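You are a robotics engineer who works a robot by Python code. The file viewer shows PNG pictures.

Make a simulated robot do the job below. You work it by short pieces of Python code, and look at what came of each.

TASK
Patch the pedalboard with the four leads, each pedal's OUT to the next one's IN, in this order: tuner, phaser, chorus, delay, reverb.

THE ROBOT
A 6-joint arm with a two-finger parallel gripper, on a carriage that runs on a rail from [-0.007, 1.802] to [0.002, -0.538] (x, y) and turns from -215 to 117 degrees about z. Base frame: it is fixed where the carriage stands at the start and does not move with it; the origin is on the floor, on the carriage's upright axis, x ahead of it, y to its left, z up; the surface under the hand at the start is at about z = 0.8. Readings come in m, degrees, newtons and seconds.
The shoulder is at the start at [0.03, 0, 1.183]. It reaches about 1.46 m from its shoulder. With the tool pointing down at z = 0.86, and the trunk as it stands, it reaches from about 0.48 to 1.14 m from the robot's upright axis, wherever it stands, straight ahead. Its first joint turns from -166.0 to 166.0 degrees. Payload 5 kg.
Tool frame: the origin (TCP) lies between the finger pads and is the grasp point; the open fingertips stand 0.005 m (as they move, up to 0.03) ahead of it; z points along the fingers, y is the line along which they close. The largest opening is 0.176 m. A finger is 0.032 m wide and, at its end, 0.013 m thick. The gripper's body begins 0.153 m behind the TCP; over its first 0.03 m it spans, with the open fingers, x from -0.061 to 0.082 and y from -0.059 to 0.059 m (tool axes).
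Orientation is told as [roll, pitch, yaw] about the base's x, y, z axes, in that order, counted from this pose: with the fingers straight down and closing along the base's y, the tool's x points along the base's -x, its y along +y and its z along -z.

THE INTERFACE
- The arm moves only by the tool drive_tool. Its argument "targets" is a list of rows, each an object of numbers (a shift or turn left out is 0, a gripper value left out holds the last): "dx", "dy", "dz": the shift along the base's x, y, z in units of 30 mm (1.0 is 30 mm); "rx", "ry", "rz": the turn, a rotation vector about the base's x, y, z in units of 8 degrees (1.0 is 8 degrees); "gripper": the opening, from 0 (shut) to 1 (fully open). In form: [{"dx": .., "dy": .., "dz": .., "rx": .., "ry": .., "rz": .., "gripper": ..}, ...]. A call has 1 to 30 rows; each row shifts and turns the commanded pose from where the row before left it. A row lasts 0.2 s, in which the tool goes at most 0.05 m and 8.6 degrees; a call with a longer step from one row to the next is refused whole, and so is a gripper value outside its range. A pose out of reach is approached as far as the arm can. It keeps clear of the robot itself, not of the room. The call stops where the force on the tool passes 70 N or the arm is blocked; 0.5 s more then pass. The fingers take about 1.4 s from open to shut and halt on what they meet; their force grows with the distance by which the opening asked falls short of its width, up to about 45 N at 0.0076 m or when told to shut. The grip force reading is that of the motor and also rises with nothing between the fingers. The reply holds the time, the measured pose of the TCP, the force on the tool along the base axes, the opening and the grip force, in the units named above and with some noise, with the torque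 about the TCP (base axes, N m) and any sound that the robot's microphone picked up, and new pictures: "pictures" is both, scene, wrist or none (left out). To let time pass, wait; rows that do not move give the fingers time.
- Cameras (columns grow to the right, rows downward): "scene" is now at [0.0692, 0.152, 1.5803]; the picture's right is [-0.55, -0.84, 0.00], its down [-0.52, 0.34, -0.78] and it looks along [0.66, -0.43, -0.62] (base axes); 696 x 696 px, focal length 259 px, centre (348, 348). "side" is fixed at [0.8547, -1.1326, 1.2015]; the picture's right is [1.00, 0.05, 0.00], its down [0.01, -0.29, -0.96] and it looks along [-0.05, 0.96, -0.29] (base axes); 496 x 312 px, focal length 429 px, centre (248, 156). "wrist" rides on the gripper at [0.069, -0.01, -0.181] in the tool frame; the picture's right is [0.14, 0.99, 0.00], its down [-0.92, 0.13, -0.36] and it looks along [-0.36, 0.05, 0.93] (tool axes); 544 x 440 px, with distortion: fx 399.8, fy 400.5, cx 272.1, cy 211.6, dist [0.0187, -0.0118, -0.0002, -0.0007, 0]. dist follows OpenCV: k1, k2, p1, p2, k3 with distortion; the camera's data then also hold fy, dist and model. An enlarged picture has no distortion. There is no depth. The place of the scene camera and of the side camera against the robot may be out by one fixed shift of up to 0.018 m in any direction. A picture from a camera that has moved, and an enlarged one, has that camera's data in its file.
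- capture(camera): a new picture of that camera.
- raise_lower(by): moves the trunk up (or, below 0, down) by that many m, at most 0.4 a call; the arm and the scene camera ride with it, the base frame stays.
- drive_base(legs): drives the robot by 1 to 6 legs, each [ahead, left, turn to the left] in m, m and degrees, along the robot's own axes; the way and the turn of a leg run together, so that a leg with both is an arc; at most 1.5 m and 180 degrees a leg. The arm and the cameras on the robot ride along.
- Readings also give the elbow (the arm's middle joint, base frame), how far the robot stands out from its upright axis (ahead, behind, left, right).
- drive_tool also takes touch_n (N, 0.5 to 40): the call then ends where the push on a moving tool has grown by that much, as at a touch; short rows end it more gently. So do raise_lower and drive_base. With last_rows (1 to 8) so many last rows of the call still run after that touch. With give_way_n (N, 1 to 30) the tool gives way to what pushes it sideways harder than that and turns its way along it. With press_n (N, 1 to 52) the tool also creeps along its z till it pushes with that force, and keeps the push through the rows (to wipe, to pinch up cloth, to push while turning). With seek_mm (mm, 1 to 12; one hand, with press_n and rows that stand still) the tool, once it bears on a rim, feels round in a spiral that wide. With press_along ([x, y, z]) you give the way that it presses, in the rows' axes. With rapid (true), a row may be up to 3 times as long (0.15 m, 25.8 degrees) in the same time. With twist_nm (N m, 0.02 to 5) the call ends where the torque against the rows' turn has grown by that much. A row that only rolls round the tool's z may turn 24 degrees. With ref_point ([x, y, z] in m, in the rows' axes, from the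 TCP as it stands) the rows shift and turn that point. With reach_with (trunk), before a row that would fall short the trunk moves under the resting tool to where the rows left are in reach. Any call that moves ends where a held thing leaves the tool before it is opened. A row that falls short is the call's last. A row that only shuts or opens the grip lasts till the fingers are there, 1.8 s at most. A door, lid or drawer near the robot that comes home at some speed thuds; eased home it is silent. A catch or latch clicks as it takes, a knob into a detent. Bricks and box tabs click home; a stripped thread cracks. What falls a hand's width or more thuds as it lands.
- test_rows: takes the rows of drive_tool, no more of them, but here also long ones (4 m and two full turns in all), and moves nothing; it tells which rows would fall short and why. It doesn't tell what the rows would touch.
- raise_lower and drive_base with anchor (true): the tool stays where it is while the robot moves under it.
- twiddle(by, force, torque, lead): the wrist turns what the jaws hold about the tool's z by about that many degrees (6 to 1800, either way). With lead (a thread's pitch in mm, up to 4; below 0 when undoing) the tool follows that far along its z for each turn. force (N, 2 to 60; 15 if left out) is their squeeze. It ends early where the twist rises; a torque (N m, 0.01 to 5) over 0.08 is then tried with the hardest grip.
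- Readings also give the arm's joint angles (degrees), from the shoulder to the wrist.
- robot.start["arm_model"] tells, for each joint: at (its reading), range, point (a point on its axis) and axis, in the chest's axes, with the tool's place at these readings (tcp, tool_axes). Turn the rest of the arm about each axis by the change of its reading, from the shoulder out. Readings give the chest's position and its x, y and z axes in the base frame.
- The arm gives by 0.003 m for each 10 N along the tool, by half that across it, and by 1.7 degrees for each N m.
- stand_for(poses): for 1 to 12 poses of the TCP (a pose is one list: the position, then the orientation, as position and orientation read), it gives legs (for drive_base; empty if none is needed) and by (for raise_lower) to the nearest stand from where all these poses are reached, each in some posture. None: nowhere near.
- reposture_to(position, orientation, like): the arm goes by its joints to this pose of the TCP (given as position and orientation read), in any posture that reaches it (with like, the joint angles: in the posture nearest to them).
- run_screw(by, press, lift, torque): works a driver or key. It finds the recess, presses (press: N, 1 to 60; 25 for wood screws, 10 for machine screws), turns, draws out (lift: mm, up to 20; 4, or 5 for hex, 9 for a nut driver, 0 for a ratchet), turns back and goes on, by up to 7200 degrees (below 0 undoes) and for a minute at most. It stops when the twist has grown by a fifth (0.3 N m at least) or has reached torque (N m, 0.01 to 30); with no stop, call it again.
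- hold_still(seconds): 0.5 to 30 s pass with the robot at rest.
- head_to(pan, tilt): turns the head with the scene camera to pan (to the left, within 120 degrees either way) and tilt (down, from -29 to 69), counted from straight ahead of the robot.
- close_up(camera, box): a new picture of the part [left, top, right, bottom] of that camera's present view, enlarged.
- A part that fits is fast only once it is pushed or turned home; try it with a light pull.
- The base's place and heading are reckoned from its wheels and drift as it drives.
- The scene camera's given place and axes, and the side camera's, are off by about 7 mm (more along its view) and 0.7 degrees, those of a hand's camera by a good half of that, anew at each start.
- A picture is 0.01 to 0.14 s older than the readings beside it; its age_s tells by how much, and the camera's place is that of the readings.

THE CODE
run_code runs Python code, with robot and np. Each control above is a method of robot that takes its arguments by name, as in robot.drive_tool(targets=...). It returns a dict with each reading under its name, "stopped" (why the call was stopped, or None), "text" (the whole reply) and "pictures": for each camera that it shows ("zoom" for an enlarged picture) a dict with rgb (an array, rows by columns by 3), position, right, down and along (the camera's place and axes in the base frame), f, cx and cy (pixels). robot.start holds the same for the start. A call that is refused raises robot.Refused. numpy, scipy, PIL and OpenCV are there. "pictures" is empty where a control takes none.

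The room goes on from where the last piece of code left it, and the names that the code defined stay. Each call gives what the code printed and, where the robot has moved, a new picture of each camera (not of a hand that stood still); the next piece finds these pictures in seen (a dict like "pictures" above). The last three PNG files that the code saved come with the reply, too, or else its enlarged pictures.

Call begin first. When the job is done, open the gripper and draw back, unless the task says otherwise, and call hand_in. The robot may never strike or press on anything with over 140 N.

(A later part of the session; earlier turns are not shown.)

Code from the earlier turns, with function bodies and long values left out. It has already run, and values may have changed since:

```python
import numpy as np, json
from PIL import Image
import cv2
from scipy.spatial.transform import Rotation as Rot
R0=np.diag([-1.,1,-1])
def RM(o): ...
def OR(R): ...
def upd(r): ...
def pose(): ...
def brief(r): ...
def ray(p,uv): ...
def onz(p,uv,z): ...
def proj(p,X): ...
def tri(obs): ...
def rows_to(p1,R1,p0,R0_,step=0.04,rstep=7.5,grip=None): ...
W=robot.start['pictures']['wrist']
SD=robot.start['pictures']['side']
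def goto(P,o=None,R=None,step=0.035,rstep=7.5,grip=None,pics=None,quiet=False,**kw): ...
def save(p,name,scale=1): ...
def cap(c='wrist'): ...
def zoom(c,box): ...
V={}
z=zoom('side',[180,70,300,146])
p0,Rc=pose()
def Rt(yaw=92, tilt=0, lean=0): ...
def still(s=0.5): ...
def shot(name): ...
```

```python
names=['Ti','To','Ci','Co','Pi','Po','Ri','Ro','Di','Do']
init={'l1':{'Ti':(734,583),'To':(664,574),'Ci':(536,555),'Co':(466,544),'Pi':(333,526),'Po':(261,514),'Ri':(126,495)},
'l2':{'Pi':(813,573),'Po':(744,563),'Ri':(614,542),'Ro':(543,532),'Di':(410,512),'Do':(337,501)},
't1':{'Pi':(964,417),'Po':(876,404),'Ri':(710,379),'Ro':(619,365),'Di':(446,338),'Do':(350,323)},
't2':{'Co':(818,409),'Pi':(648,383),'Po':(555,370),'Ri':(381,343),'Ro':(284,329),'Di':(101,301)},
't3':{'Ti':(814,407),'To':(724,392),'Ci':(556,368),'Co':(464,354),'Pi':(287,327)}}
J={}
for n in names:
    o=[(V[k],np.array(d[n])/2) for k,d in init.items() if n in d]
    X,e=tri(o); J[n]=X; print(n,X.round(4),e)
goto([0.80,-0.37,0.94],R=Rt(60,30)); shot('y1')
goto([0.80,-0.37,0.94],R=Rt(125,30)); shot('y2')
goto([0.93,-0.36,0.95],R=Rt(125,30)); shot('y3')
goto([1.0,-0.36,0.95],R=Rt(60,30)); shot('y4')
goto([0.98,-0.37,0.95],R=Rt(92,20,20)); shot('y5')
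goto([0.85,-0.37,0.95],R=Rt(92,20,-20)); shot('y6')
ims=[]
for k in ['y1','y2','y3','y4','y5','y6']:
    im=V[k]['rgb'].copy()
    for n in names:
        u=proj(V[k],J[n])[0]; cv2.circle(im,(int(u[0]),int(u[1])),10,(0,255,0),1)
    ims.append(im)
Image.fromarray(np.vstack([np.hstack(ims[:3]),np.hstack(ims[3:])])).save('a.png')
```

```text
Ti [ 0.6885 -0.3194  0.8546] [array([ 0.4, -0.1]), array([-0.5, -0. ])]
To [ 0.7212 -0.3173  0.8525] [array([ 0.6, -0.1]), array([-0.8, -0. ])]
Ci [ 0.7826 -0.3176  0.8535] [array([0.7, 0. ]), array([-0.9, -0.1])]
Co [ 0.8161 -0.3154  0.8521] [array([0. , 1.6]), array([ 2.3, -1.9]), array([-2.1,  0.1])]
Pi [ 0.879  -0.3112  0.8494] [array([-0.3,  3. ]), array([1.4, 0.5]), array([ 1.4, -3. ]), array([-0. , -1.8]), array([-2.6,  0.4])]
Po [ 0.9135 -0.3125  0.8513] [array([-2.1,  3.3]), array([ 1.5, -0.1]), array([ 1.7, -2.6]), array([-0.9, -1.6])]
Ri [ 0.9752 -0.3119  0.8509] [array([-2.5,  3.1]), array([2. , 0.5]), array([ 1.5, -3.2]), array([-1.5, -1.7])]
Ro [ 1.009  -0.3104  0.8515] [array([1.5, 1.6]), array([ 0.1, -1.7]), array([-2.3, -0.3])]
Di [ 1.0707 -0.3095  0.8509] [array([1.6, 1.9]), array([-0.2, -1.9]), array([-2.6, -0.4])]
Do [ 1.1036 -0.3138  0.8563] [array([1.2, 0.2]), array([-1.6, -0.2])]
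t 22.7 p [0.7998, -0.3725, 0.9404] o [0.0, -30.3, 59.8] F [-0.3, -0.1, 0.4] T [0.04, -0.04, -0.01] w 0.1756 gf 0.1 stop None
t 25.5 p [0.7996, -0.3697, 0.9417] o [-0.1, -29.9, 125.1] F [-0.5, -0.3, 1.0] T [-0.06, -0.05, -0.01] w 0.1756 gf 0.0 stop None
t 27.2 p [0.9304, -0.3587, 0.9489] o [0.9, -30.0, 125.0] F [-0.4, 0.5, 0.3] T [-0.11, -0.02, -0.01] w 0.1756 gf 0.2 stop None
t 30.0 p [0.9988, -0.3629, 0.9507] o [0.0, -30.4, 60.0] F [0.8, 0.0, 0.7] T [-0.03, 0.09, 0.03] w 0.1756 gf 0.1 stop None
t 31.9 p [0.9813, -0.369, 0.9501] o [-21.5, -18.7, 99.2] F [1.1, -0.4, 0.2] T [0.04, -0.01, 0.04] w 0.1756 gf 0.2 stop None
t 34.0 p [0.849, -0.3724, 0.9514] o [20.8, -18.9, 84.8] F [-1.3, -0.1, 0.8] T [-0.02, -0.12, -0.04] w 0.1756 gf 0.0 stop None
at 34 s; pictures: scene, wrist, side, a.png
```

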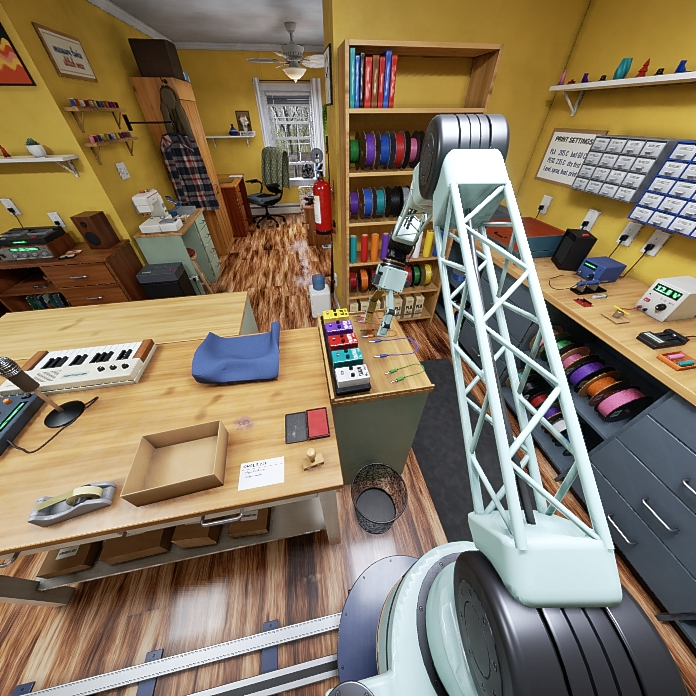

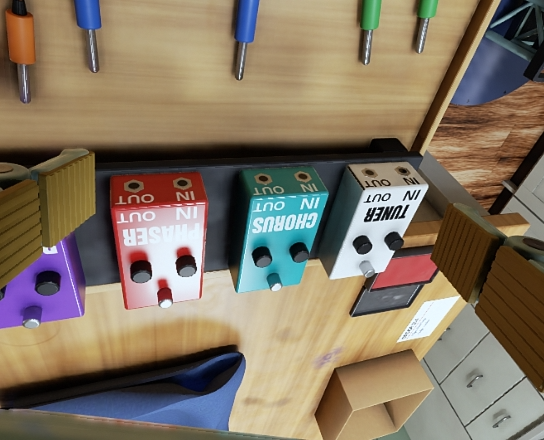

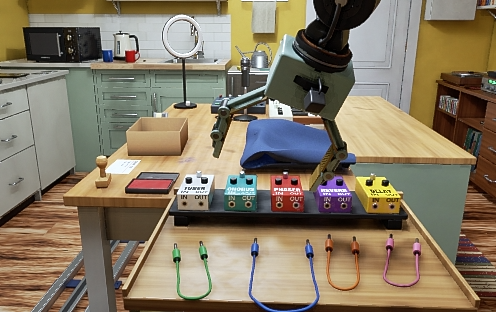

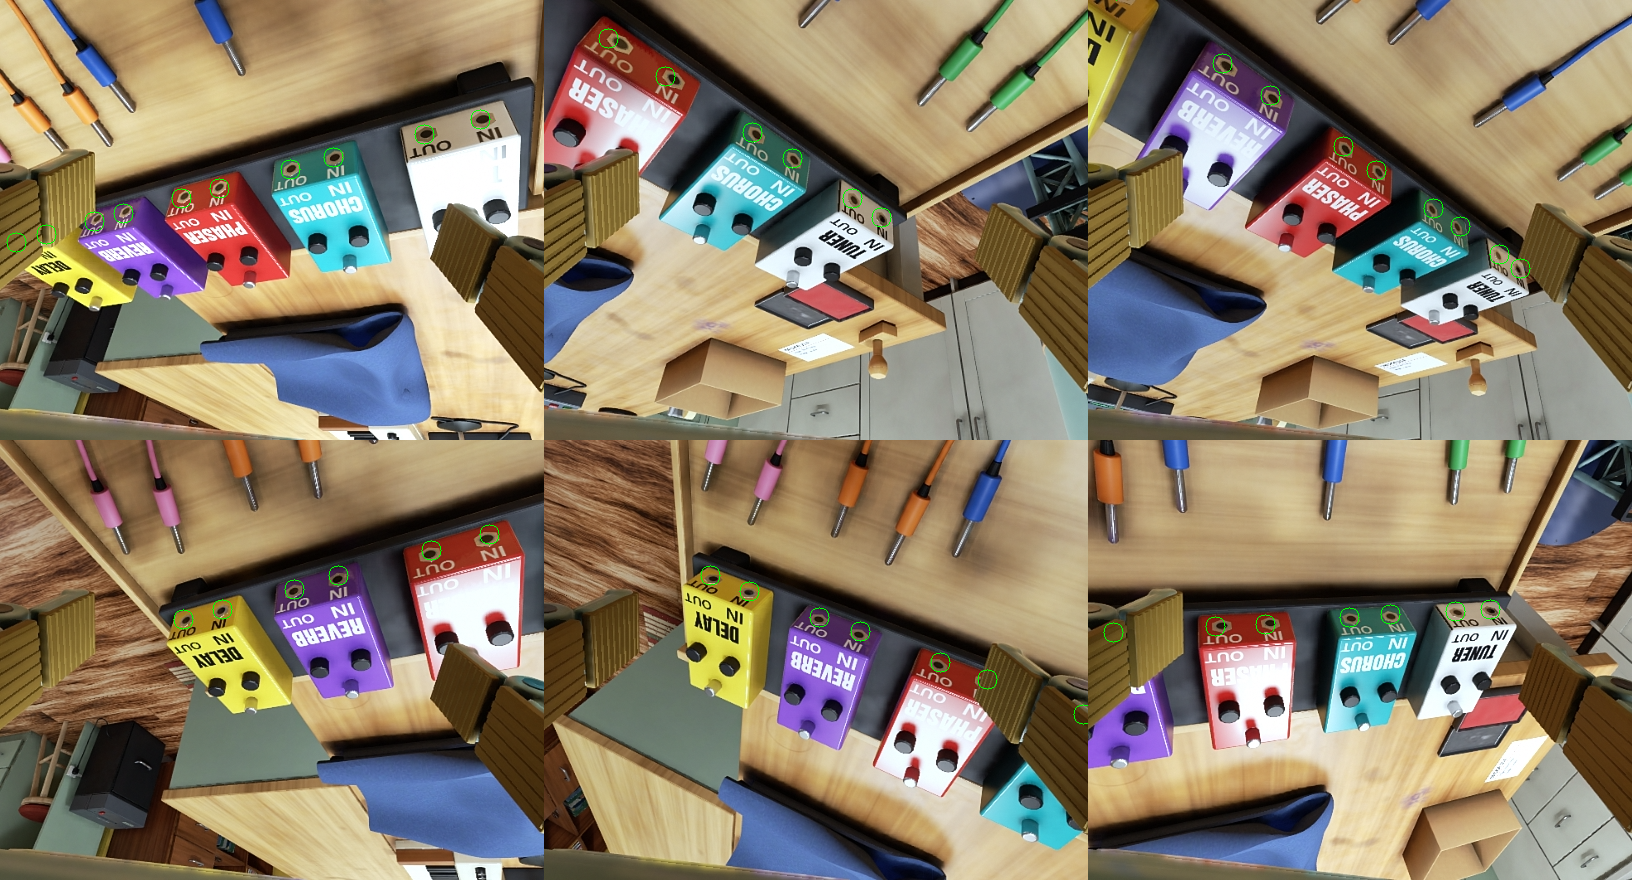

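```python
from scipy.optimize import least_squares
from scipy import ndimage as ndi
def rectify(p,C,ex,ey,half,res):
    n=int(round(half/res)); g=np.arange(-n,n+1)*res
    a,b=np.meshgrid(g,g); X=C+a[...,None]*ex+b[...,None]*ey
    uv=proj(p,X.reshape(-1,3)).reshape(2*n+1,2*n+1,2).astype(np.float32)-0.5
    return cv2.remap(p['rgb'],uv[...,0],uv[...,1],cv2.INTER_CUBIC),n
def findjack(p,C,ang=1.2,search=0.007):
    ex=np.array([np.cos(np.radians(ang)),np.sin(np.radians(ang)),0]);ey=np.array([0,0,-1.]);res=0.0002
    im,n=rectify(p,C,ex,ey,0.016,res)
    g=im.astype(np.float32); g=(g[...,0]+g[...,1]*1.0+g[...,2])/3
    m=int(0.0068/res); a,b=np.meshgrid(np.arange(-m,m+1)*res,np.arange(-m,m+1)*res); rr=np.hypot(a,b)
    T=1/(1+np.exp(-(rr-0.0041)/0.0004)); mask=(rr<0.0066).astype(np.float32)
    T=(T-(T*mask).sum()/mask.sum())*mask
    num=cv2.filter2D(g,-1,T.astype(np.float32)); 
    mu=cv2.filter2D(g,-1,mask/mask.sum()); var=cv2.filter2D(g*g,-1,mask/mask.sum())-mu*mu
    c=num/np.sqrt(np.maximum(var,20)*mask.sum()*(T*T).sum())
    s=int(search/res); sub=c[n-s:n+s+1,n-s:n+s+1]; j,i=np.unravel_index(sub.argmax(),sub.shape)
    X=C+(i-s)*res*ex+(j-s)*res*ey
    cv2.circle(im,(n+i-s,n+j-s),int(0.0041/res),(0,255,0),1)
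    return proj(p,X)[0],sub.max(),im
vis={'l1':'Ti To Ci Co Pi Po Ri','l2':'Pi Po Ri Ro Di Do','t1':'Pi Po Ri Ro Di Do','t2':'Co Pi Po Ri Ro Di','t3':'Ti To Ci Co Pi',
'y1':'Ti To Ci Co Pi Po Ri','y2':'Ti To Ci Co Pi Po','y3':'To Ci Co Pi Po Ri Ro','y4':'Pi Po Ri Ro Di Do','y5':'Po Ri Ro Di Do','y6':'Ti To Ci Co Pi Po'}
OBS=[];tiles=[]
for k,s in vis.items():
    for n in s.split():
        uv,c,im=findjack(V[k],J[n]); OBS.append((k,n,uv,c)); cv2.putText(im,f'{k}{n} {c:.2f}',(2,14),0,0.5,(255,255,255),1); tiles.append(im)
while len(tiles)%10: tiles.append(tiles[0]*0)
Image.fromarray(np.vstack([np.hstack(tiles[i:i+10]) for i in range(0,len(tiles),10)])).save('a.png')
def corr(p,c):
    q=dict(p); M=np.stack([p['right'],p['down'],p['along']],1)
    u,_,vt=np.linalg.svd(M); M=u@vt
    q['position']=p['position']+M@c[:3]; M2=M@Rot.from_rotvec(c[3:6]).as_matrix()
    q['right'],q['down'],q['along']=M2.T
    return q
def res(x):
    c=x[:6]; P=x[6:].reshape(-1,3); out=[]
    cams={k:corr(V[k],c) for k in vis}
    for k,n,uv,cc in OBS: out+=list(proj(cams[k],P[names.index(n)])[0]-uv)
    return np.r_[out,c[:3]/0.004*0.5,c[3:]/0.007*0.5]
x0=np.r_[np.zeros(6),np.array([J[n] for n in names]).ravel()]
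s=least_squares(res,x0,loss='soft_l1',x_scale=0.001)
print(s.x[:3]*1000,np.degrees(s.x[3:6])); e=res(s.x)[:-6].reshape(-1,2); print('rms',np.sqrt((e**2).mean()), 'before',np.sqrt((res(x0)[:-6]**2).mean()))
for k in vis: print(k,e[[i for i,o in enumerate(OBS) if o[0]==k]].mean(0).round(2),e[[i for i,o in enumerate(OBS) if o[0]==k]].std(0).round(2))
print(s.x[6:].reshape(-1,3).round(4))
```

```text
[ 0.97523181  0.48307145 -7.20070469] [ 0.07545231  0.07018193 -0.79779039]
rms 0.513997888802332 before 2.435900835974395
l1 [ 0.47 -0.34] [0.37 0.29]
l2 [0.25 0.48] [0.19 0.13]
t1 [-0.62  0.17] [0.22 0.13]
t2 [ 0.31 -0.37] [0.15 0.16]
t3 [0.85 0.14] [0.14 0.09]
y1 [-0.25  0.92] [0.15 0.14]
y2 [-0.35 -0.13] [0.27 0.07]
y3 [-0.01  0.47] [0.34 0.09]
y4 [ 0.28 -0.11] [0.18 0.12]
y5 [-0.03 -0.66] [0.33 0.07]
y6 [-0.71 -0.78] [0.24 0.13]
[[ 0.6829 -0.3187  0.8516]
 [ 0.7169 -0.3179  0.8514]
 [ 0.7799 -0.3164  0.8518]
 [ 0.8139 -0.3156  0.8519]
 [ 0.8769 -0.3142  0.8521]
 [ 0.9109 -0.313   0.8519]
 [ 0.9741 -0.3117  0.852 ]
 [ 1.0082 -0.3116  0.8531]
 [ 1.0705 -0.3109  0.8537]
 [ 1.1044 -0.3098  0.8533]]
at 34 s; pictures: a.png
```

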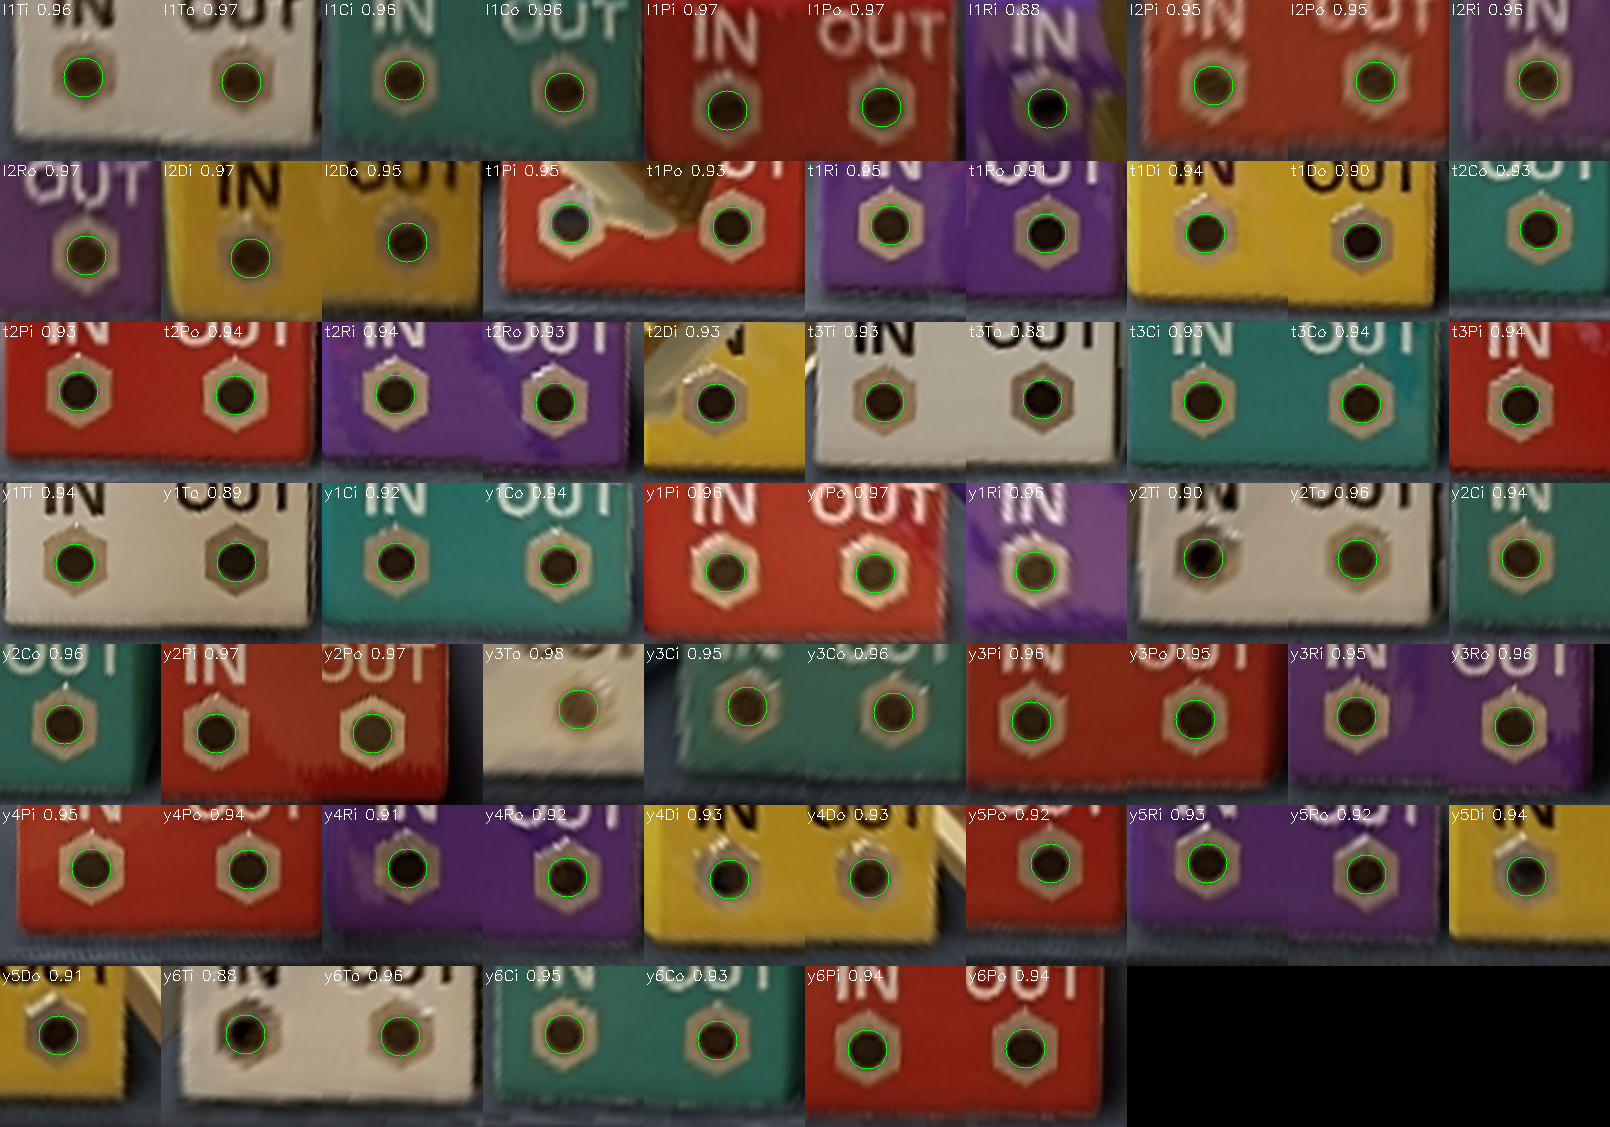

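```python
keys=list(vis)
def jm(b):
    x0,y0,z0,ang,pitch,sp,sl=b
    s_=np.array([(i//2)*pitch+(i%2)*sp for i in range(10)])
    return np.stack([x0+s_*np.cos(ang),y0+s_*np.sin(ang),z0+s_*sl],1)
def res2(x):
    c=x[:6]; P=jm(x[6:13]); d=x[13:].reshape(-1,6); out=[]
    cams={k:corr(V[k],c+d[i]) for i,k in enumerate(keys)}
    for k,n,uv,cc in OBS: out+=list((proj(cams[k],P[names.index(n)])[0]-uv)/0.15)
    return np.r_[out,c[:3]/0.004,c[3:]/0.007,(d[:,:3]/0.0004).ravel(),(d[:,3:]/0.001).ravel()]
x0=np.r_[s.x[:6],0.683,-0.3187,0.852,0.022,0.097,0.034,0,np.zeros(6*len(keys))]
s2=least_squares(res2,x0,loss='soft_l1',x_scale=0.001)
CC=s2.x[:6]; print(CC[:3]*1000,np.degrees(CC[3:]),s2.x[6:13].round(5),np.degrees(s2.x[9]))
print('rms',np.sqrt((res2(s2.x)[:2*len(OBS)]**2).mean())*.15); print((s2.x[13:].reshape(-1,6)*1000).round(1))
J=dict(zip(names,jm(s2.x[6:13]))); BANG=np.degrees(s2.x[9])
for n in names: print(n,J[n].round(4))
VC={k:corr(V[k],CC+s2.x[13:].reshape(-1,6)[i]) for i,k in enumerate(keys)}
WC=corr(W,CC)
tips={'g1':{'l1':(766,387),'t3':(930,137)},'g2':{'l1':(669,393),'t3':(772,141)},'b1':{'l1':(459,390),'t3':(445,128),'t2':(835,192)},'b2':{'l1':(260,354),'l2':(722,402),'t1':(897,182),'t2':(539,137)},
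'o1':{'l2':(623,430),'t1':(741,213),'t2':(401,172)},'o2':{'l2':(534,401),'t1':(614,174),'t2':(257,128)},'p1':{'l2':(380,403),'t1':(395,168),'t2':(39,125)},'p2':{'l2':(290,358),'t1':(256,106)}}
for n,d in tips.items():
    X,e=tri([(VC[k],np.array(u)/2) for k,u in d.items()]); print(n,X.round(4),e)
def ortho(p,z,x0,x1,y0,y1,res=0.0005):
    xs=np.arange(x0,x1,res); ys=np.arange(y1,y0,-res); a,b=np.meshgrid(xs,ys)
    X=np.stack([a,b,np.full_like(a,z)],-1).reshape(-1,3)
    uv=proj(p,X).reshape(len(ys),len(xs),2).astype(np.float32)-0.5
    return cv2.remap(p['rgb'],uv[...,0],uv[...,1],cv2.INTER_CUBIC)
Image.fromarray(ortho(WC,0.803,0.62,1.22,-0.62,-0.28)).save('a.png')
```

```text
[ 2.05012473 -1.04331935 -6.78551763] [-0.08302366 -0.17032463 -0.78333622] [ 0.68336 -0.31813  0.85055  0.02087  0.097    0.03404  0.00353] 1.1956745491427705
rms 0.08385755764351935
[[ 0.5 -0.1 -0.3  0.3  0.3 -0.6]
 [ 0.2  0.3 -0.1 -0.6  0.3 -0.2]
 [-0.6  0.  -0.8 -0.1 -0.3  0.2]
 [ 0.1 -0.3  0.6  0.3  0.2  0.2]
 [ 0.2  0.1 -0.1 -0.3  0.6  0.2]
 [-0.3  0.8  0.3 -0.3 -0.1  1.6]
 [-0.2  0.1 -0.4  0.4 -0.6 -1. ]
 [ 0.1  0.   0.7 -0.3 -0.3  0.9]
 [ 0.1 -0.   0.1 -0.1  0.4 -0.6]
 [ 0.2 -0.3 -0.5  0.4  0.3 -1.5]
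 [-0.5 -0.3  0.3  0.2 -1.5  0.8]]
Ti [ 0.6834 -0.3181  0.8506]
To [ 0.7174 -0.3174  0.8507]
Ci [ 0.7803 -0.3161  0.8509]
Co [ 0.8144 -0.3154  0.851 ]
Pi [ 0.8773 -0.3141  0.8512]
Po [ 0.9114 -0.3134  0.8514]
Ri [ 0.9743 -0.3121  0.8516]
Ro [ 1.0083 -0.3113  0.8517]
Di [ 1.0713 -0.31    0.8519]
Do [ 1.1053 -0.3093  0.852 ]
g1 [ 0.6814 -0.4061  0.8078] [array([ 0.3, -0.1]), array([-0.5,  0.1])]
g2 [ 0.7277 -0.3941  0.8075] [array([ 0.4, -0.1]), array([-0.7,  0. ])]
b1 [ 0.8314 -0.3761  0.8074] [array([0.1, 0.2]), array([-0.3, -0.4]), array([0.1, 0.1])]
b2 [ 0.9308 -0.3766  0.808 ] [array([-0.3,  0.4]), array([-0.3, -0.2]), array([ 0.4, -0. ]), array([ 0.5, -0.2])]
o1 [ 0.9756 -0.3524  0.8081] [array([-0.1,  0.1]), array([0.2, 0.2]), array([-0. , -0.2])]
o2 [ 1.023  -0.3595  0.8088] [array([-0.3, -0.1]), array([ 0.4, -0.3]), array([0.1, 0.4])]
p1 [ 1.0981 -0.3439  0.8086] [array([-0.1, -0.1]), array([0. , 0.2]), array([0.2, 0. ])]
p2 [ 1.1436 -0.3589  0.8091] [array([-0., -0.]), array([0.1, 0. ])]
at 34 s; pictures: a.png
```

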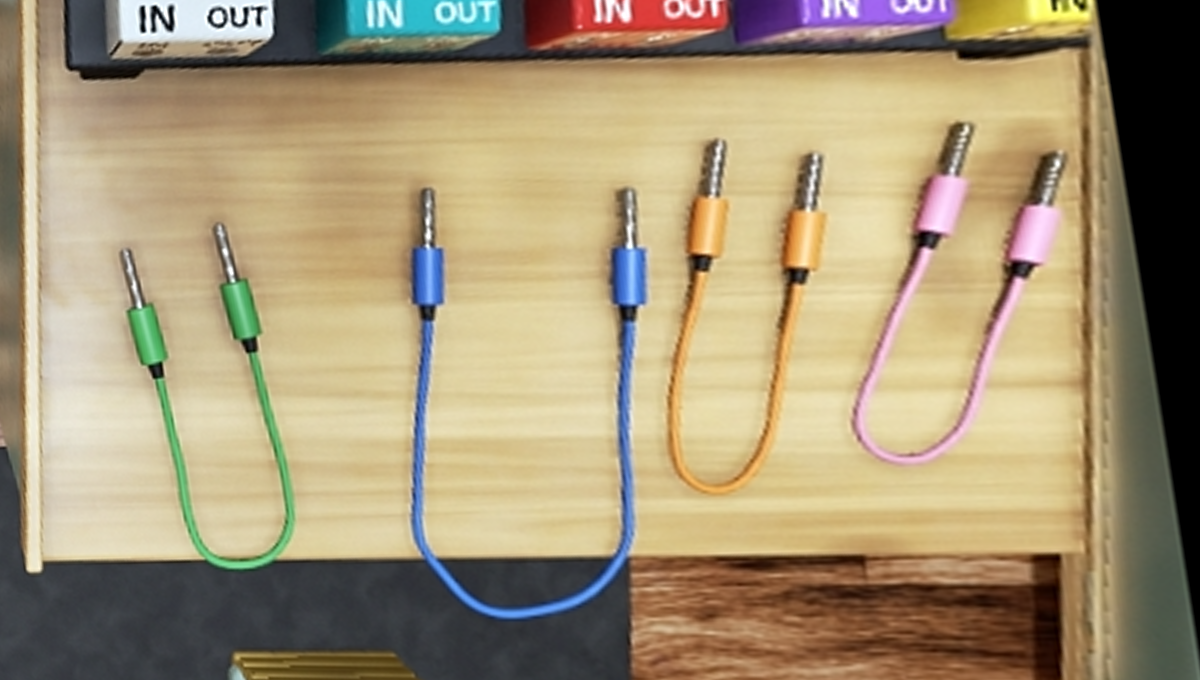

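```python
def fine(P,R,tol=0.0006,n=3,step=0.02,**kw):
    r=None
    for i in range(n):
        r=goto(P,R=R,step=step,quiet=True,**kw)
        if r['stopped']: break
        p,Rc=pose()
        if np.linalg.norm(p-P)<tol and np.degrees(Rot.from_matrix(R@Rc.T).magnitude())<0.25: break
    brief(r); return r
def grip(w,n=1):
    r=upd(robot.drive_tool(targets=[{'gripper':float(np.clip(w/0.176,0,1))}]+[{}]*n)); brief(r); return r
goto([0.785,-0.45,0.95],R=Rt(91.2))
grip(0.015)
goto([0.785,-0.45,0.86],R=Rt(91.2))
fine(np.array([0.785,-0.45,0.845]),Rt(91.2))
r=upd(robot.drive_tool(targets=[{'dz':-0.05}]*14,touch_n=2.5)); print(r['text'])
p,_=pose()
sc=cap('scene'); u=proj(sc,p)[0]; z=zoom('scene',[u[0]-40,u[1]-55,u[0]+40,u[1]+25]); save(z,'a.png')
u=proj(SD,p)[0]; z=zoom('side',[u[0]-50,u[1]-35,u[0]+50,u[1]+28]); save(z,'b.png',2)
goto(p+[0,0,0.02])
```

```text
t 35.7 p [0.7828, -0.4491, 0.9515] o [-0.6, -0.4, 91.1] F [-0.6, -0.2, 0.6] T [0.04, 0.01, 0.0] w 0.1756 gf 0.1 stop None
t 37.8 p [0.7829, -0.449, 0.9513] o [-0.1, 0.1, 91.1] F [0.7, 0.1, 0.4] T [0.01, 0.0, -0.01] w 0.0149 gf 0.0 stop None
t 38.9 p [0.786, -0.4485, 0.8612] o [0.1, -0.1, 91.1] F [0.3, -0.9, 0.1] T [-0.01, -0.03, 0.04] w 0.0149 gf 0.1 stop None
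t 40.7 p [0.7871, -0.4499, 0.8462] o [-0.1, 0.0, 91.1] F [0.4, 0.7, 0.1] T [0.0, 0.03, 0.02] w 0.0149 gf 0.1 stop None
t: 43.9
position: [0.7864, -0.4507, 0.8273]
orientation: [-0.1, 0.0, 91.1]
contact_force: [-1.0, -0.2, 1.3]
torque: [0.0, -0.03, 0.01]
gripper_width: 0.0149
gripper_force: 0.1
joint angles: [9.3, 49.8, 0.0, 105.1, 0.0, 25.0, -100.5]
elbow: [0.5492, -0.4128, 1.568]
joints allow a turn about the tool's z of: [270.0, -70.0]
trunk travel left (down, up): [-0.15, 0.2]
robot x, y, heading: [-0.0017, -0.3272, 0.1]
stands out: [0.847, 0.247, 2.36, 0.441]
chest position: [0.0005, -0.3289, 1.1822]
chest axes: [[1.0, 0.0, 0.0], [0.0, 1.0, 0.0], [0.0, 0.0, 1.0]]
head pan, tilt: [-10.0, 42.0]
stopped in row 13: the force on the tool changed by as much as was asked; the commanded pose now lies on the row's line, as far along as the tool got
t 44.5 p [0.7866, -0.4505, 0.8474] o [-0.1, 0.0, 91.1] F [-0.8, -0.5, -0.3] T [0.04, 0.04, 0.0] w 0.0149 gf 0.1 stop None
at 44 s; pictures: scene, wrist, side, a.png, b.png
```

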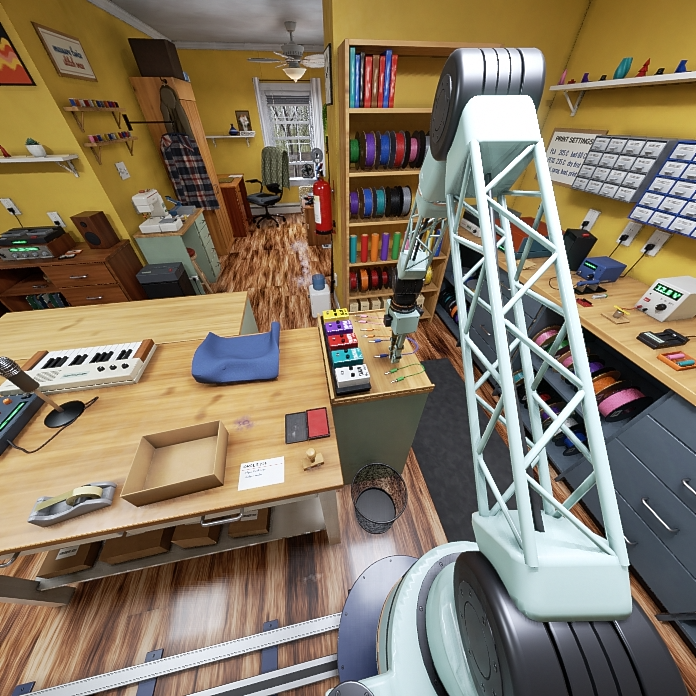

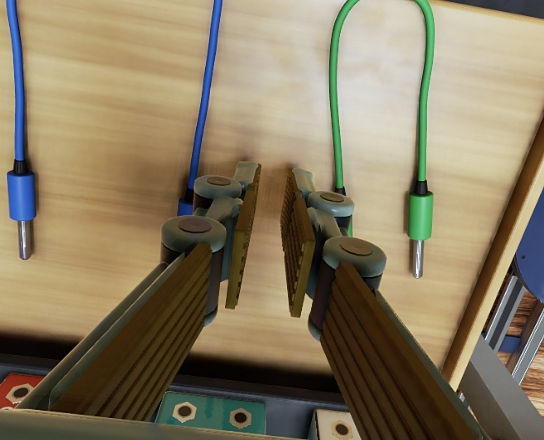

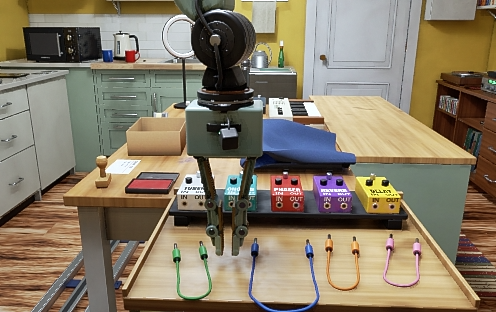

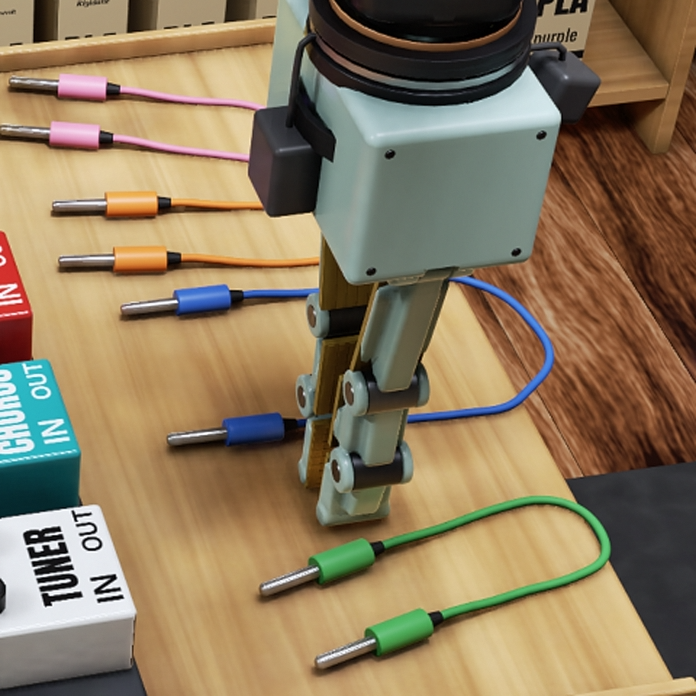

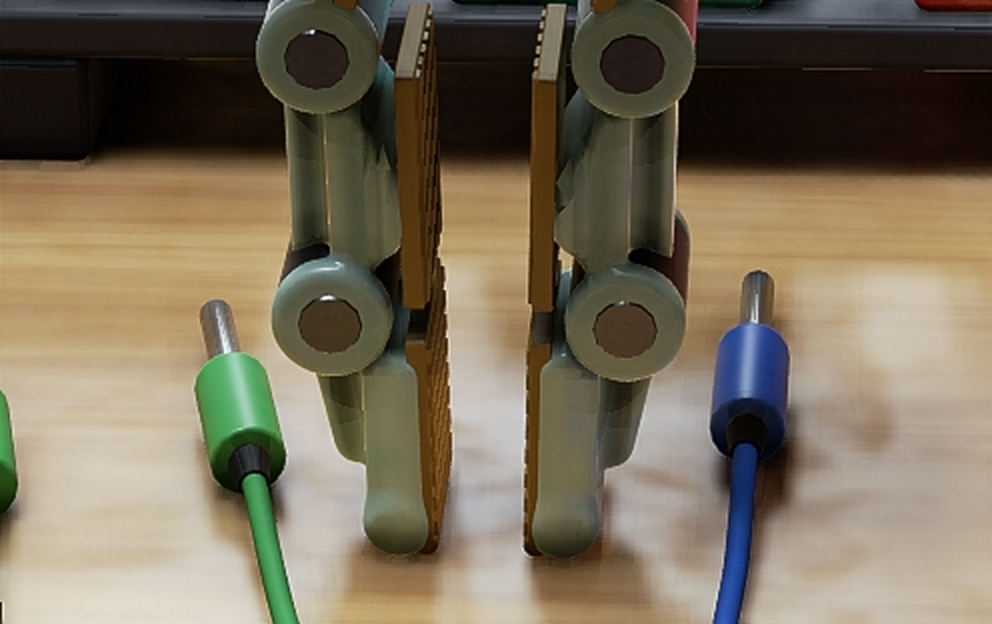

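```python
goto([0.7866,-0.45,0.88])
def rel(d,n=1,zero=0,rv=(0,0,0),**kw):
    d=np.array(d,float)/n/0.03; rv=np.array(rv,float)/n/8
    rows=[dict(dx=d[0],dy=d[1],dz=d[2],rx=rv[0],ry=rv[1],rz=rv[2]) for _ in range(n)]+[{} for _ in range(zero)]
    rows=[{k:float(v) for k,v in r.items()} for r in rows]
    return upd(robot.drive_tool(targets=rows,**kw))
for i in range(3): r=still(0.5); print('still',r['position'],r['orientation'])
for d in [(-.001,0,0)]*4+[(.001,0,0)]*4+[(0,0,-.001)]*3+[(0,0,.001)]*3+[(0,.001,0)]*3+[(0,-.001,0)]*3:
    r=rel(d); a=r['position']; r=still(0.5); print(d,a,r['position'],r['orientation'],r['chest position'])
```

```text
t 45.1 p [0.7874, -0.4497, 0.8791] o [-0.2, 0.0, 91.1] F [1.1, 0.9, -1.7] T [0.03, 0.05, 0.03] w 0.0149 gf 0.2 stop None
still [0.7872, -0.4497, 0.8791] [-0.1, 0.0, 91.1]
still [0.7871, -0.4496, 0.879] [-0.1, 0.0, 91.1]
still [0.7871, -0.4496, 0.879] [-0.1, 0.0, 91.1]
(-0.001, 0, 0) [0.7853, -0.4507, 0.8804] [0.7854, -0.4506, 0.8804] [-0.1, 0.0, 91.1] [0.0005, -0.3289, 1.1822]
(-0.001, 0, 0) [0.7851, -0.4507, 0.8806] [0.7851, -0.4507, 0.8808] [-0.1, 0.0, 91.1] [0.0005, -0.3289, 1.1822]
(-0.001, 0, 0) [0.7852, -0.4507, 0.8808] [0.7851, -0.4507, 0.8807] [-0.1, 0.0, 91.1] [0.0005, -0.3289, 1.1822]
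(-0.001, 0, 0) [0.7839, -0.451, 0.8787] [0.7837, -0.4508, 0.8788] [-0.1, 0.0, 91.1] [0.0006, -0.3289, 1.1822]
(0.001, 0, 0) [0.7833, -0.4515, 0.8815] [0.7833, -0.4515, 0.8813] [0.0, 0.0, 91.1] [0.0005, -0.3289, 1.1822]
(0.001, 0, 0) [0.7833, -0.4515, 0.8813] [0.7833, -0.4515, 0.8813] [-0.1, 0.0, 91.1] [0.0005, -0.3289, 1.1822]
(0.001, 0, 0) [0.7853, -0.4504, 0.8813] [0.7852, -0.4505, 0.8813] [-0.1, 0.0, 91.1] [0.0005, -0.3289, 1.1822]
(0.001, 0, 0) [0.787, -0.4512, 0.8811] [0.7869, -0.4512, 0.881] [-0.1, 0.0, 91.1] [0.0005, -0.3289, 1.1822]
(0, 0, -0.001) [0.7868, -0.4502, 0.88] [0.7868, -0.4502, 0.8803] [-0.1, 0.0, 91.1] [0.0005, -0.3289, 1.1822]
(0, 0, -0.001) [0.7853, -0.4497, 0.8795] [0.7852, -0.4498, 0.8795] [-0.1, 0.0, 91.1] [0.0005, -0.3288, 1.1822]
(0, 0, -0.001) [0.7855, -0.4497, 0.877] [0.7855, -0.4497, 0.8769] [-0.1, 0.0, 91.1] [0.0005, -0.3289, 1.1822]
(0, 0, 0.001) [0.7874, -0.4483, 0.8782] [0.7873, -0.4483, 0.8779] [-0.1, 0.0, 91.1] [0.0005, -0.3289, 1.1822]
(0, 0, 0.001) [0.7864, -0.4503, 0.8801] [0.7865, -0.4503, 0.88] [-0.1, 0.0, 91.1] [0.0005, -0.3288, 1.1822]
(0, 0, 0.001) [0.7872, -0.4509, 0.8806] [0.7873, -0.4507, 0.8805] [-0.1, 0.0, 91.1] [0.0005, -0.3289, 1.1822]
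(0, 0.001, 0) [0.7873, -0.4495, 0.8802] [0.7873, -0.4497, 0.8803] [-0.1, 0.0, 91.1] [0.0005, -0.3288, 1.1822]
(0, 0.001, 0) [0.7859, -0.4473, 0.8805] [0.786, -0.4474, 0.8804] [-0.1, 0.0, 91.1] [0.0005, -0.3288, 1.1822]
(0, 0.001, 0) [0.7851, -0.4472, 0.8798] [0.7852, -0.4473, 0.8798] [-0.1, 0.0, 91.1] [0.0005, -0.3288, 1.1822]
(0, -0.001, 0) [0.787, -0.449, 0.88] [0.787, -0.4488, 0.88] [-0.1, 0.0, 91.1] [0.0005, -0.3289, 1.1822]
(0, -0.001, 0) [0.7872, -0.4502, 0.8809] [0.7873, -0.45, 0.8807] [-0.1, 0.0, 91.1] [0.0005, -0.3289, 1.1822]
(0, -0.001, 0) [0.7874, -0.45, 0.8807] [0.7874, -0.45, 0.8807] [-0.1, 0.0, 91.1] [0.0005, -0.3289, 1.1822]
at 66 s; pictures: scene, wrist, side
```

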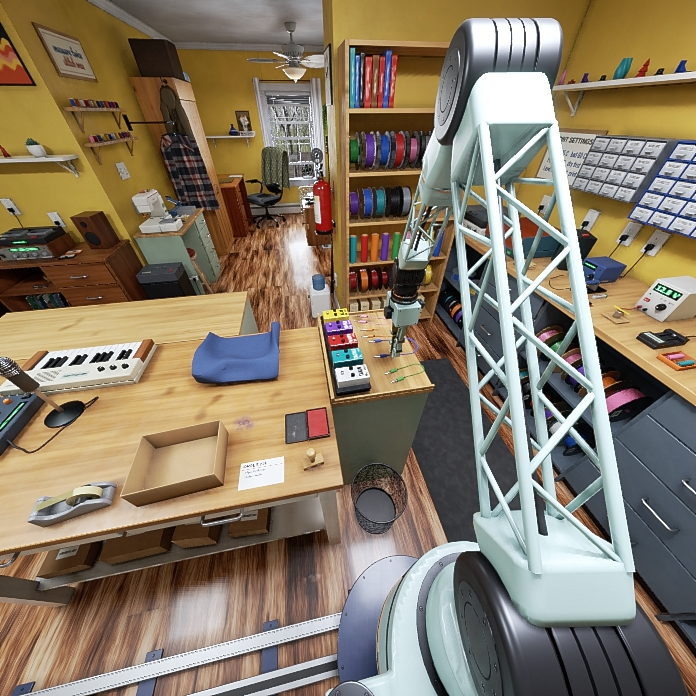

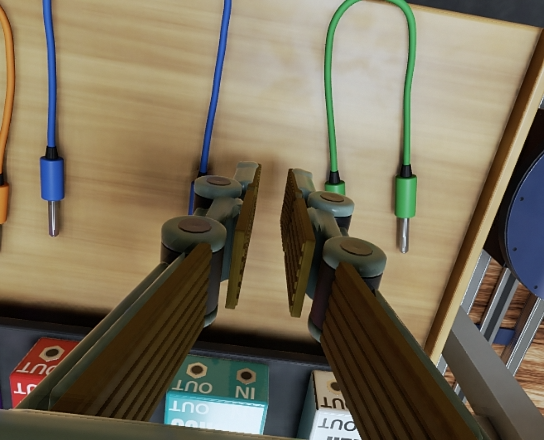

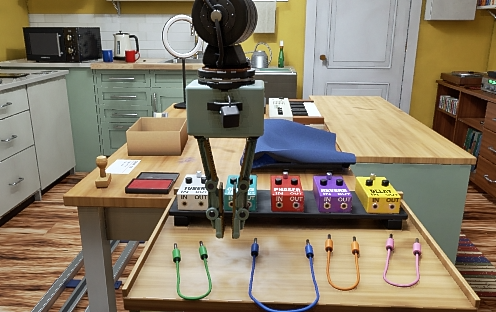

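```python
def wz(box): return corr(zoom('wrist',box),np.zeros(6))
def wcam():  # corrected wrist picture
    return corr(cap(),CC)
def wzoom(box):
    # corrected enlarged picture (same axes as the camera)
    return corr(zoom('wrist',box),CC)
def zoom_at(camname,X,half,base=None):
    p=base if base is not None else (wcam() if camname=='wrist' else cap(camname))
    u=proj(p,X)[0]; h,w=p['rgb'].shape[:2]; hy=half*h/w
    cx=np.clip(u[0],half,w-half); cy=np.clip(u[1],hy,h-hy)
    z=zoom(camname,[cx-half,cy-hy,cx+half,cy+hy])
    return corr(z,CC) if camname=='wrist' else z
def cyl_pts(P,d,s0,s1,r,n=24):
    d=d/np.linalg.norm(d); a=np.cross(d,[0,0,1.]); 
    if np.linalg.norm(a)<1e-3: a=np.array([1.,0,0])
    a/=np.linalg.norm(a); b=np.cross(d,a); t=np.linspace(0,2*np.pi,n,endpoint=False)
    ring=r*(np.cos(t)[:,None]*a+np.sin(t)[:,None]*b)
    return np.vstack([P+s0*d+ring,P+s1*d+ring])
PL=dict(pin=0.030,rp=0.00317,bar=0.029,rb=0.0075)
def draw_plug(p,F,d,im=None,col=(255,0,0),scale=1):
    # F: centre of the barrel's front face, d: toward the tip
    im=cv2.resize(p['rgb'],None,fx=scale,fy=scale,interpolation=cv2.INTER_CUBIC) if im is None else im
    for s0,s1,r in [(0,PL['pin'],PL['rp']),(-PL['bar'],0,PL['rb'])]:
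        uv=proj(p,cyl_pts(F,d,s0,s1,r))*scale-0.5
        h=cv2.convexHull((uv*16).astype(np.int32)); cv2.polylines(im,[h],True,col,1,cv2.LINE_AA,4)
    return im
def dvec(yaw,pitch=0): 
    y,p=np.radians([yaw,pitch]); return np.array([np.cos(y)*np.cos(p),np.sin(y)*np.cos(p),np.sin(p)])
d=dvec(103.3); F=np.array([0.6814,-0.4061,0.808])-0.030*d
grip(0.036)
G=F-0.019*d
goto([G[0],G[1],0.865],R=Rt(103.3))
z=zoom_at('wrist',F,80); V['g1z']=z
Image.fromarray(draw_plug(z,F,d,scale=2)).save('a.png')
```

```text
t 67.4 p [0.7874, -0.45, 0.8807] o [-0.1, 0.0, 91.1] F [0.4, -0.5, 0.6] T [0.0, 0.01, 0.01] w 0.0361 gf 0.0 stop None
t 68.6 p [0.6913, -0.4542, 0.8652] o [0.0, -0.2, 103.2] F [-0.5, 0.4, -0.1] T [0.0, -0.02, 0.01] w 0.0361 gf 0.0 stop None
at 69 s; pictures: scene, wrist, side, a.png
```

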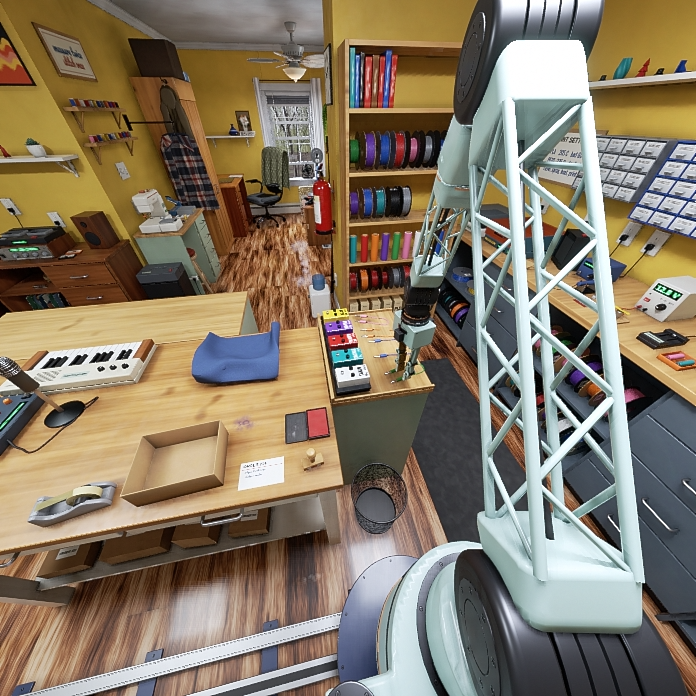

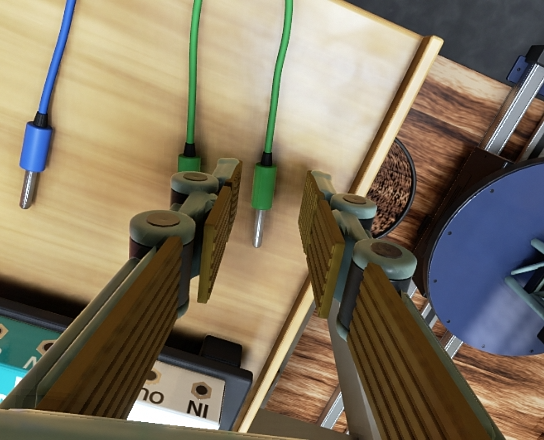

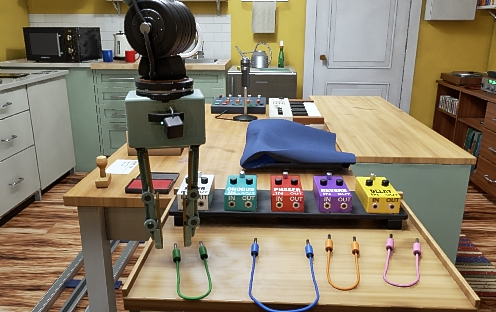

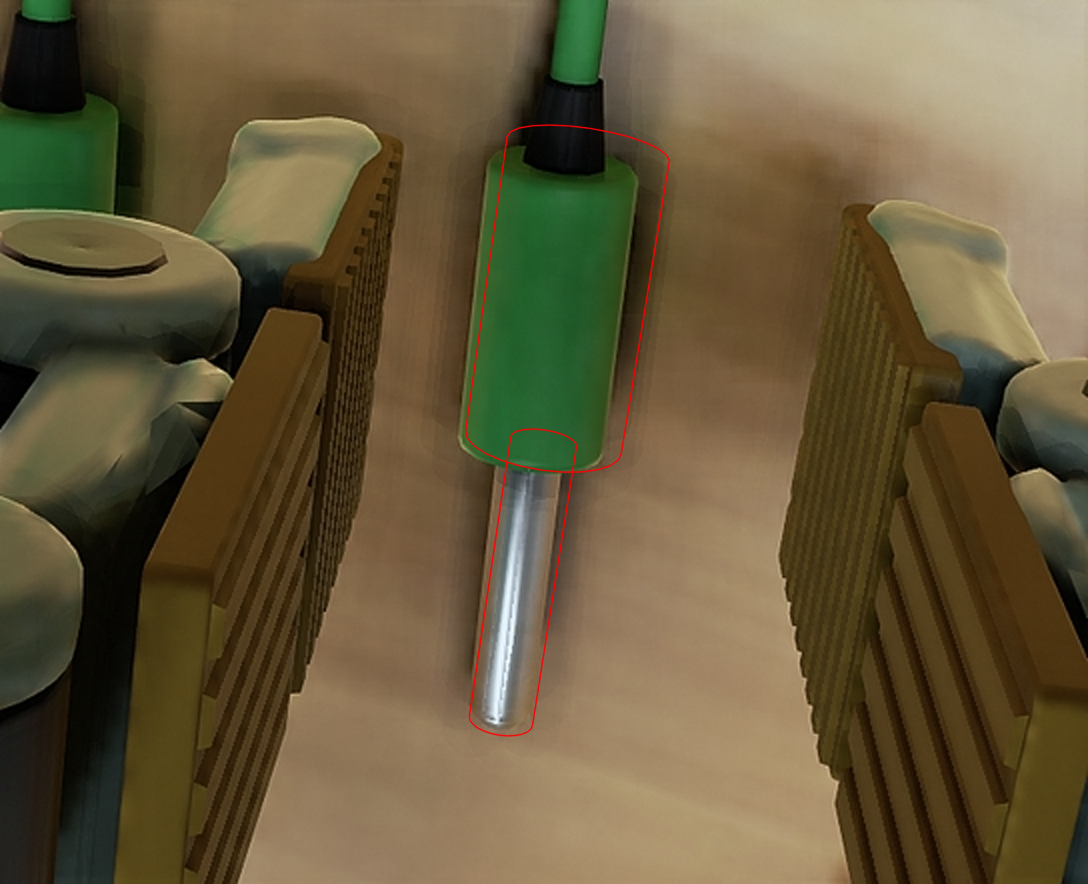

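```python
PL=dict(pin=0.030,rp=0.00317,bar=0.028,rb=0.007)
def sil(p,F,d):
    # 3D silhouette samples (point, outward 3D normal) of barrel and pin for this camera
    out=[]; c=p['position']
    v=c-F; v=v-d*(v@d); D=np.linalg.norm(v); a=v/D; b=np.cross(d,a)
    front=(c-F)@d>0
    for (s0,s1,r,n) in [(-PL['bar']+0.002,-0.002,PL['rb'],10),(0.007,PL['pin']-0.003,PL['rp'],8)]:
        ca=r/D; sa=np.sqrt(1-ca*ca)
        for sg in(-1,1):
            nn=ca*a+sg*sa*b
            for s_ in np.linspace(s0,s1,n): out.append((F+s_*d+r*nn,nn))
    for t in np.radians(np.linspace(-55,55,7)):
        nn=np.cos(t)*a+np.sin(t)*b
        if not front: out.append((F+PL['rb']*nn-0.0002*d,d))
    for t in np.radians(np.linspace(-30,30,3)):
        nn=np.cos(t)*a+np.sin(t)*b
        out.append((F+(PL['pin']-0.0003)*d+(PL['rp']-0.0008)*nn*(-1 if front else 1),d))
    return np.array([o[0] for o in out]),np.array([o[1] for o in out])
def edge_targets(p,F,d,rng):
    X,N=sil(p,F,d); uv=proj(p,X); n=proj(p,X+N*0.001)-uv
    t=proj(p,X+d*0.001)-uv; side=np.abs(N@d)<0.5
    n[side]=np.sign(np.sum(n[side]*t[side][:,::-1]*[1,-1],1))[:,None]*t[side][:,::-1]*[1,-1]
    n/=np.linalg.norm(n,axis=1,keepdims=True)
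    pxmm=p['f']/np.linalg.norm(F-p['position'])*0.001
    im=cv2.GaussianBlur(cv2.cvtColor(p['rgb'],cv2.COLOR_RGB2LAB).astype(np.float32)*[0.6,1.5,1.5],(0,0),max(0.7,0.12*pxmm)).astype(np.float32)
    s_=np.arange(-rng*pxmm,rng*pxmm,0.25); P=uv[:,None]+s_[None,:,None]*n[:,None]-0.5
    v=np.stack([ndi.map_coordinates(im[...,k],[P[...,1],P[...,0]],order=1,mode='nearest') for k in range(3)],-1)
    g=np.linalg.norm(np.gradient(v,axis=1),axis=2)*np.exp(-0.5*(s_/(rng*pxmm*0.9))**2)
    i=g.argmax(1); return uv+s_[i][:,None]*n,n,pxmm
def fitplug(ps,make,x0,sig,rngs=(2.0,1.2,0.7,0.5)):
    x=np.array(x0,float)
    for rng in rngs:
        T=[edge_targets(p,*make(x),rng) for p in ps]
        def f(xx):
            F,d=make(xx); o=[]
            for p,(tg,n,pm) in zip(ps,T):
                X,_=sil(p,F,d)
                if len(X)!=len(tg): return np.ones(sum(len(t[0]) for t in T)+len(xx))*10
                o+=list(np.sum((proj(p,X)-tg)*n,1)/pm/0.2)
            return np.r_[o,(xx-x0)/sig]
        s_=least_squares(f,x,loss='cauchy',x_scale=sig); x=s_.x
    return x,np.median(np.abs(s_.fun[:-len(x)]))*0.2
def fit_table(p,F,yaw,z=0.807,**kw):
    mk=lambda x:(np.array([x[0],x[1],z]),dvec(x[2]))
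    x,e=fitplug([p],mk,[F[0],F[1],yaw],np.array([0.005,0.005,10]),**kw)
    print('fit',x.round(4),'err mm',round(e,3)); return mk(x)[0],x[2]
F,yaw=fit_table(V['g1z'],F+[0.001,0,0],105.5)
Image.fromarray(draw_plug(V['g1z'],F,dvec(yaw),scale=2)).save('a.png')
G=F-0.019*dvec(yaw)
goto([G[0],G[1],0.845],R=Rt(yaw))
r=goto([G[0],G[1],0.829],R=Rt(yaw),step=0.004,touch_n=5)
```

```text
fit [  0.6891  -0.4339 105.0828] err mm 0.026
t 69.3 p [0.692, -0.4536, 0.8438] o [0.2, -0.2, 104.9] F [-0.4, 0.0, 0.7] T [-0.03, -0.06, 0.03] w 0.0361 gf 0.0 stop None
t 70.5 p [0.6964, -0.4497, 0.829] o [-0.2, 0.2, 105.4] F [0.1, 0.1, 0.0] T [-0.01, 0.03, 0.0] w 0.0361 gf 0.1 stop None
at 71 s; pictures: scene, wrist, side, a.png
```

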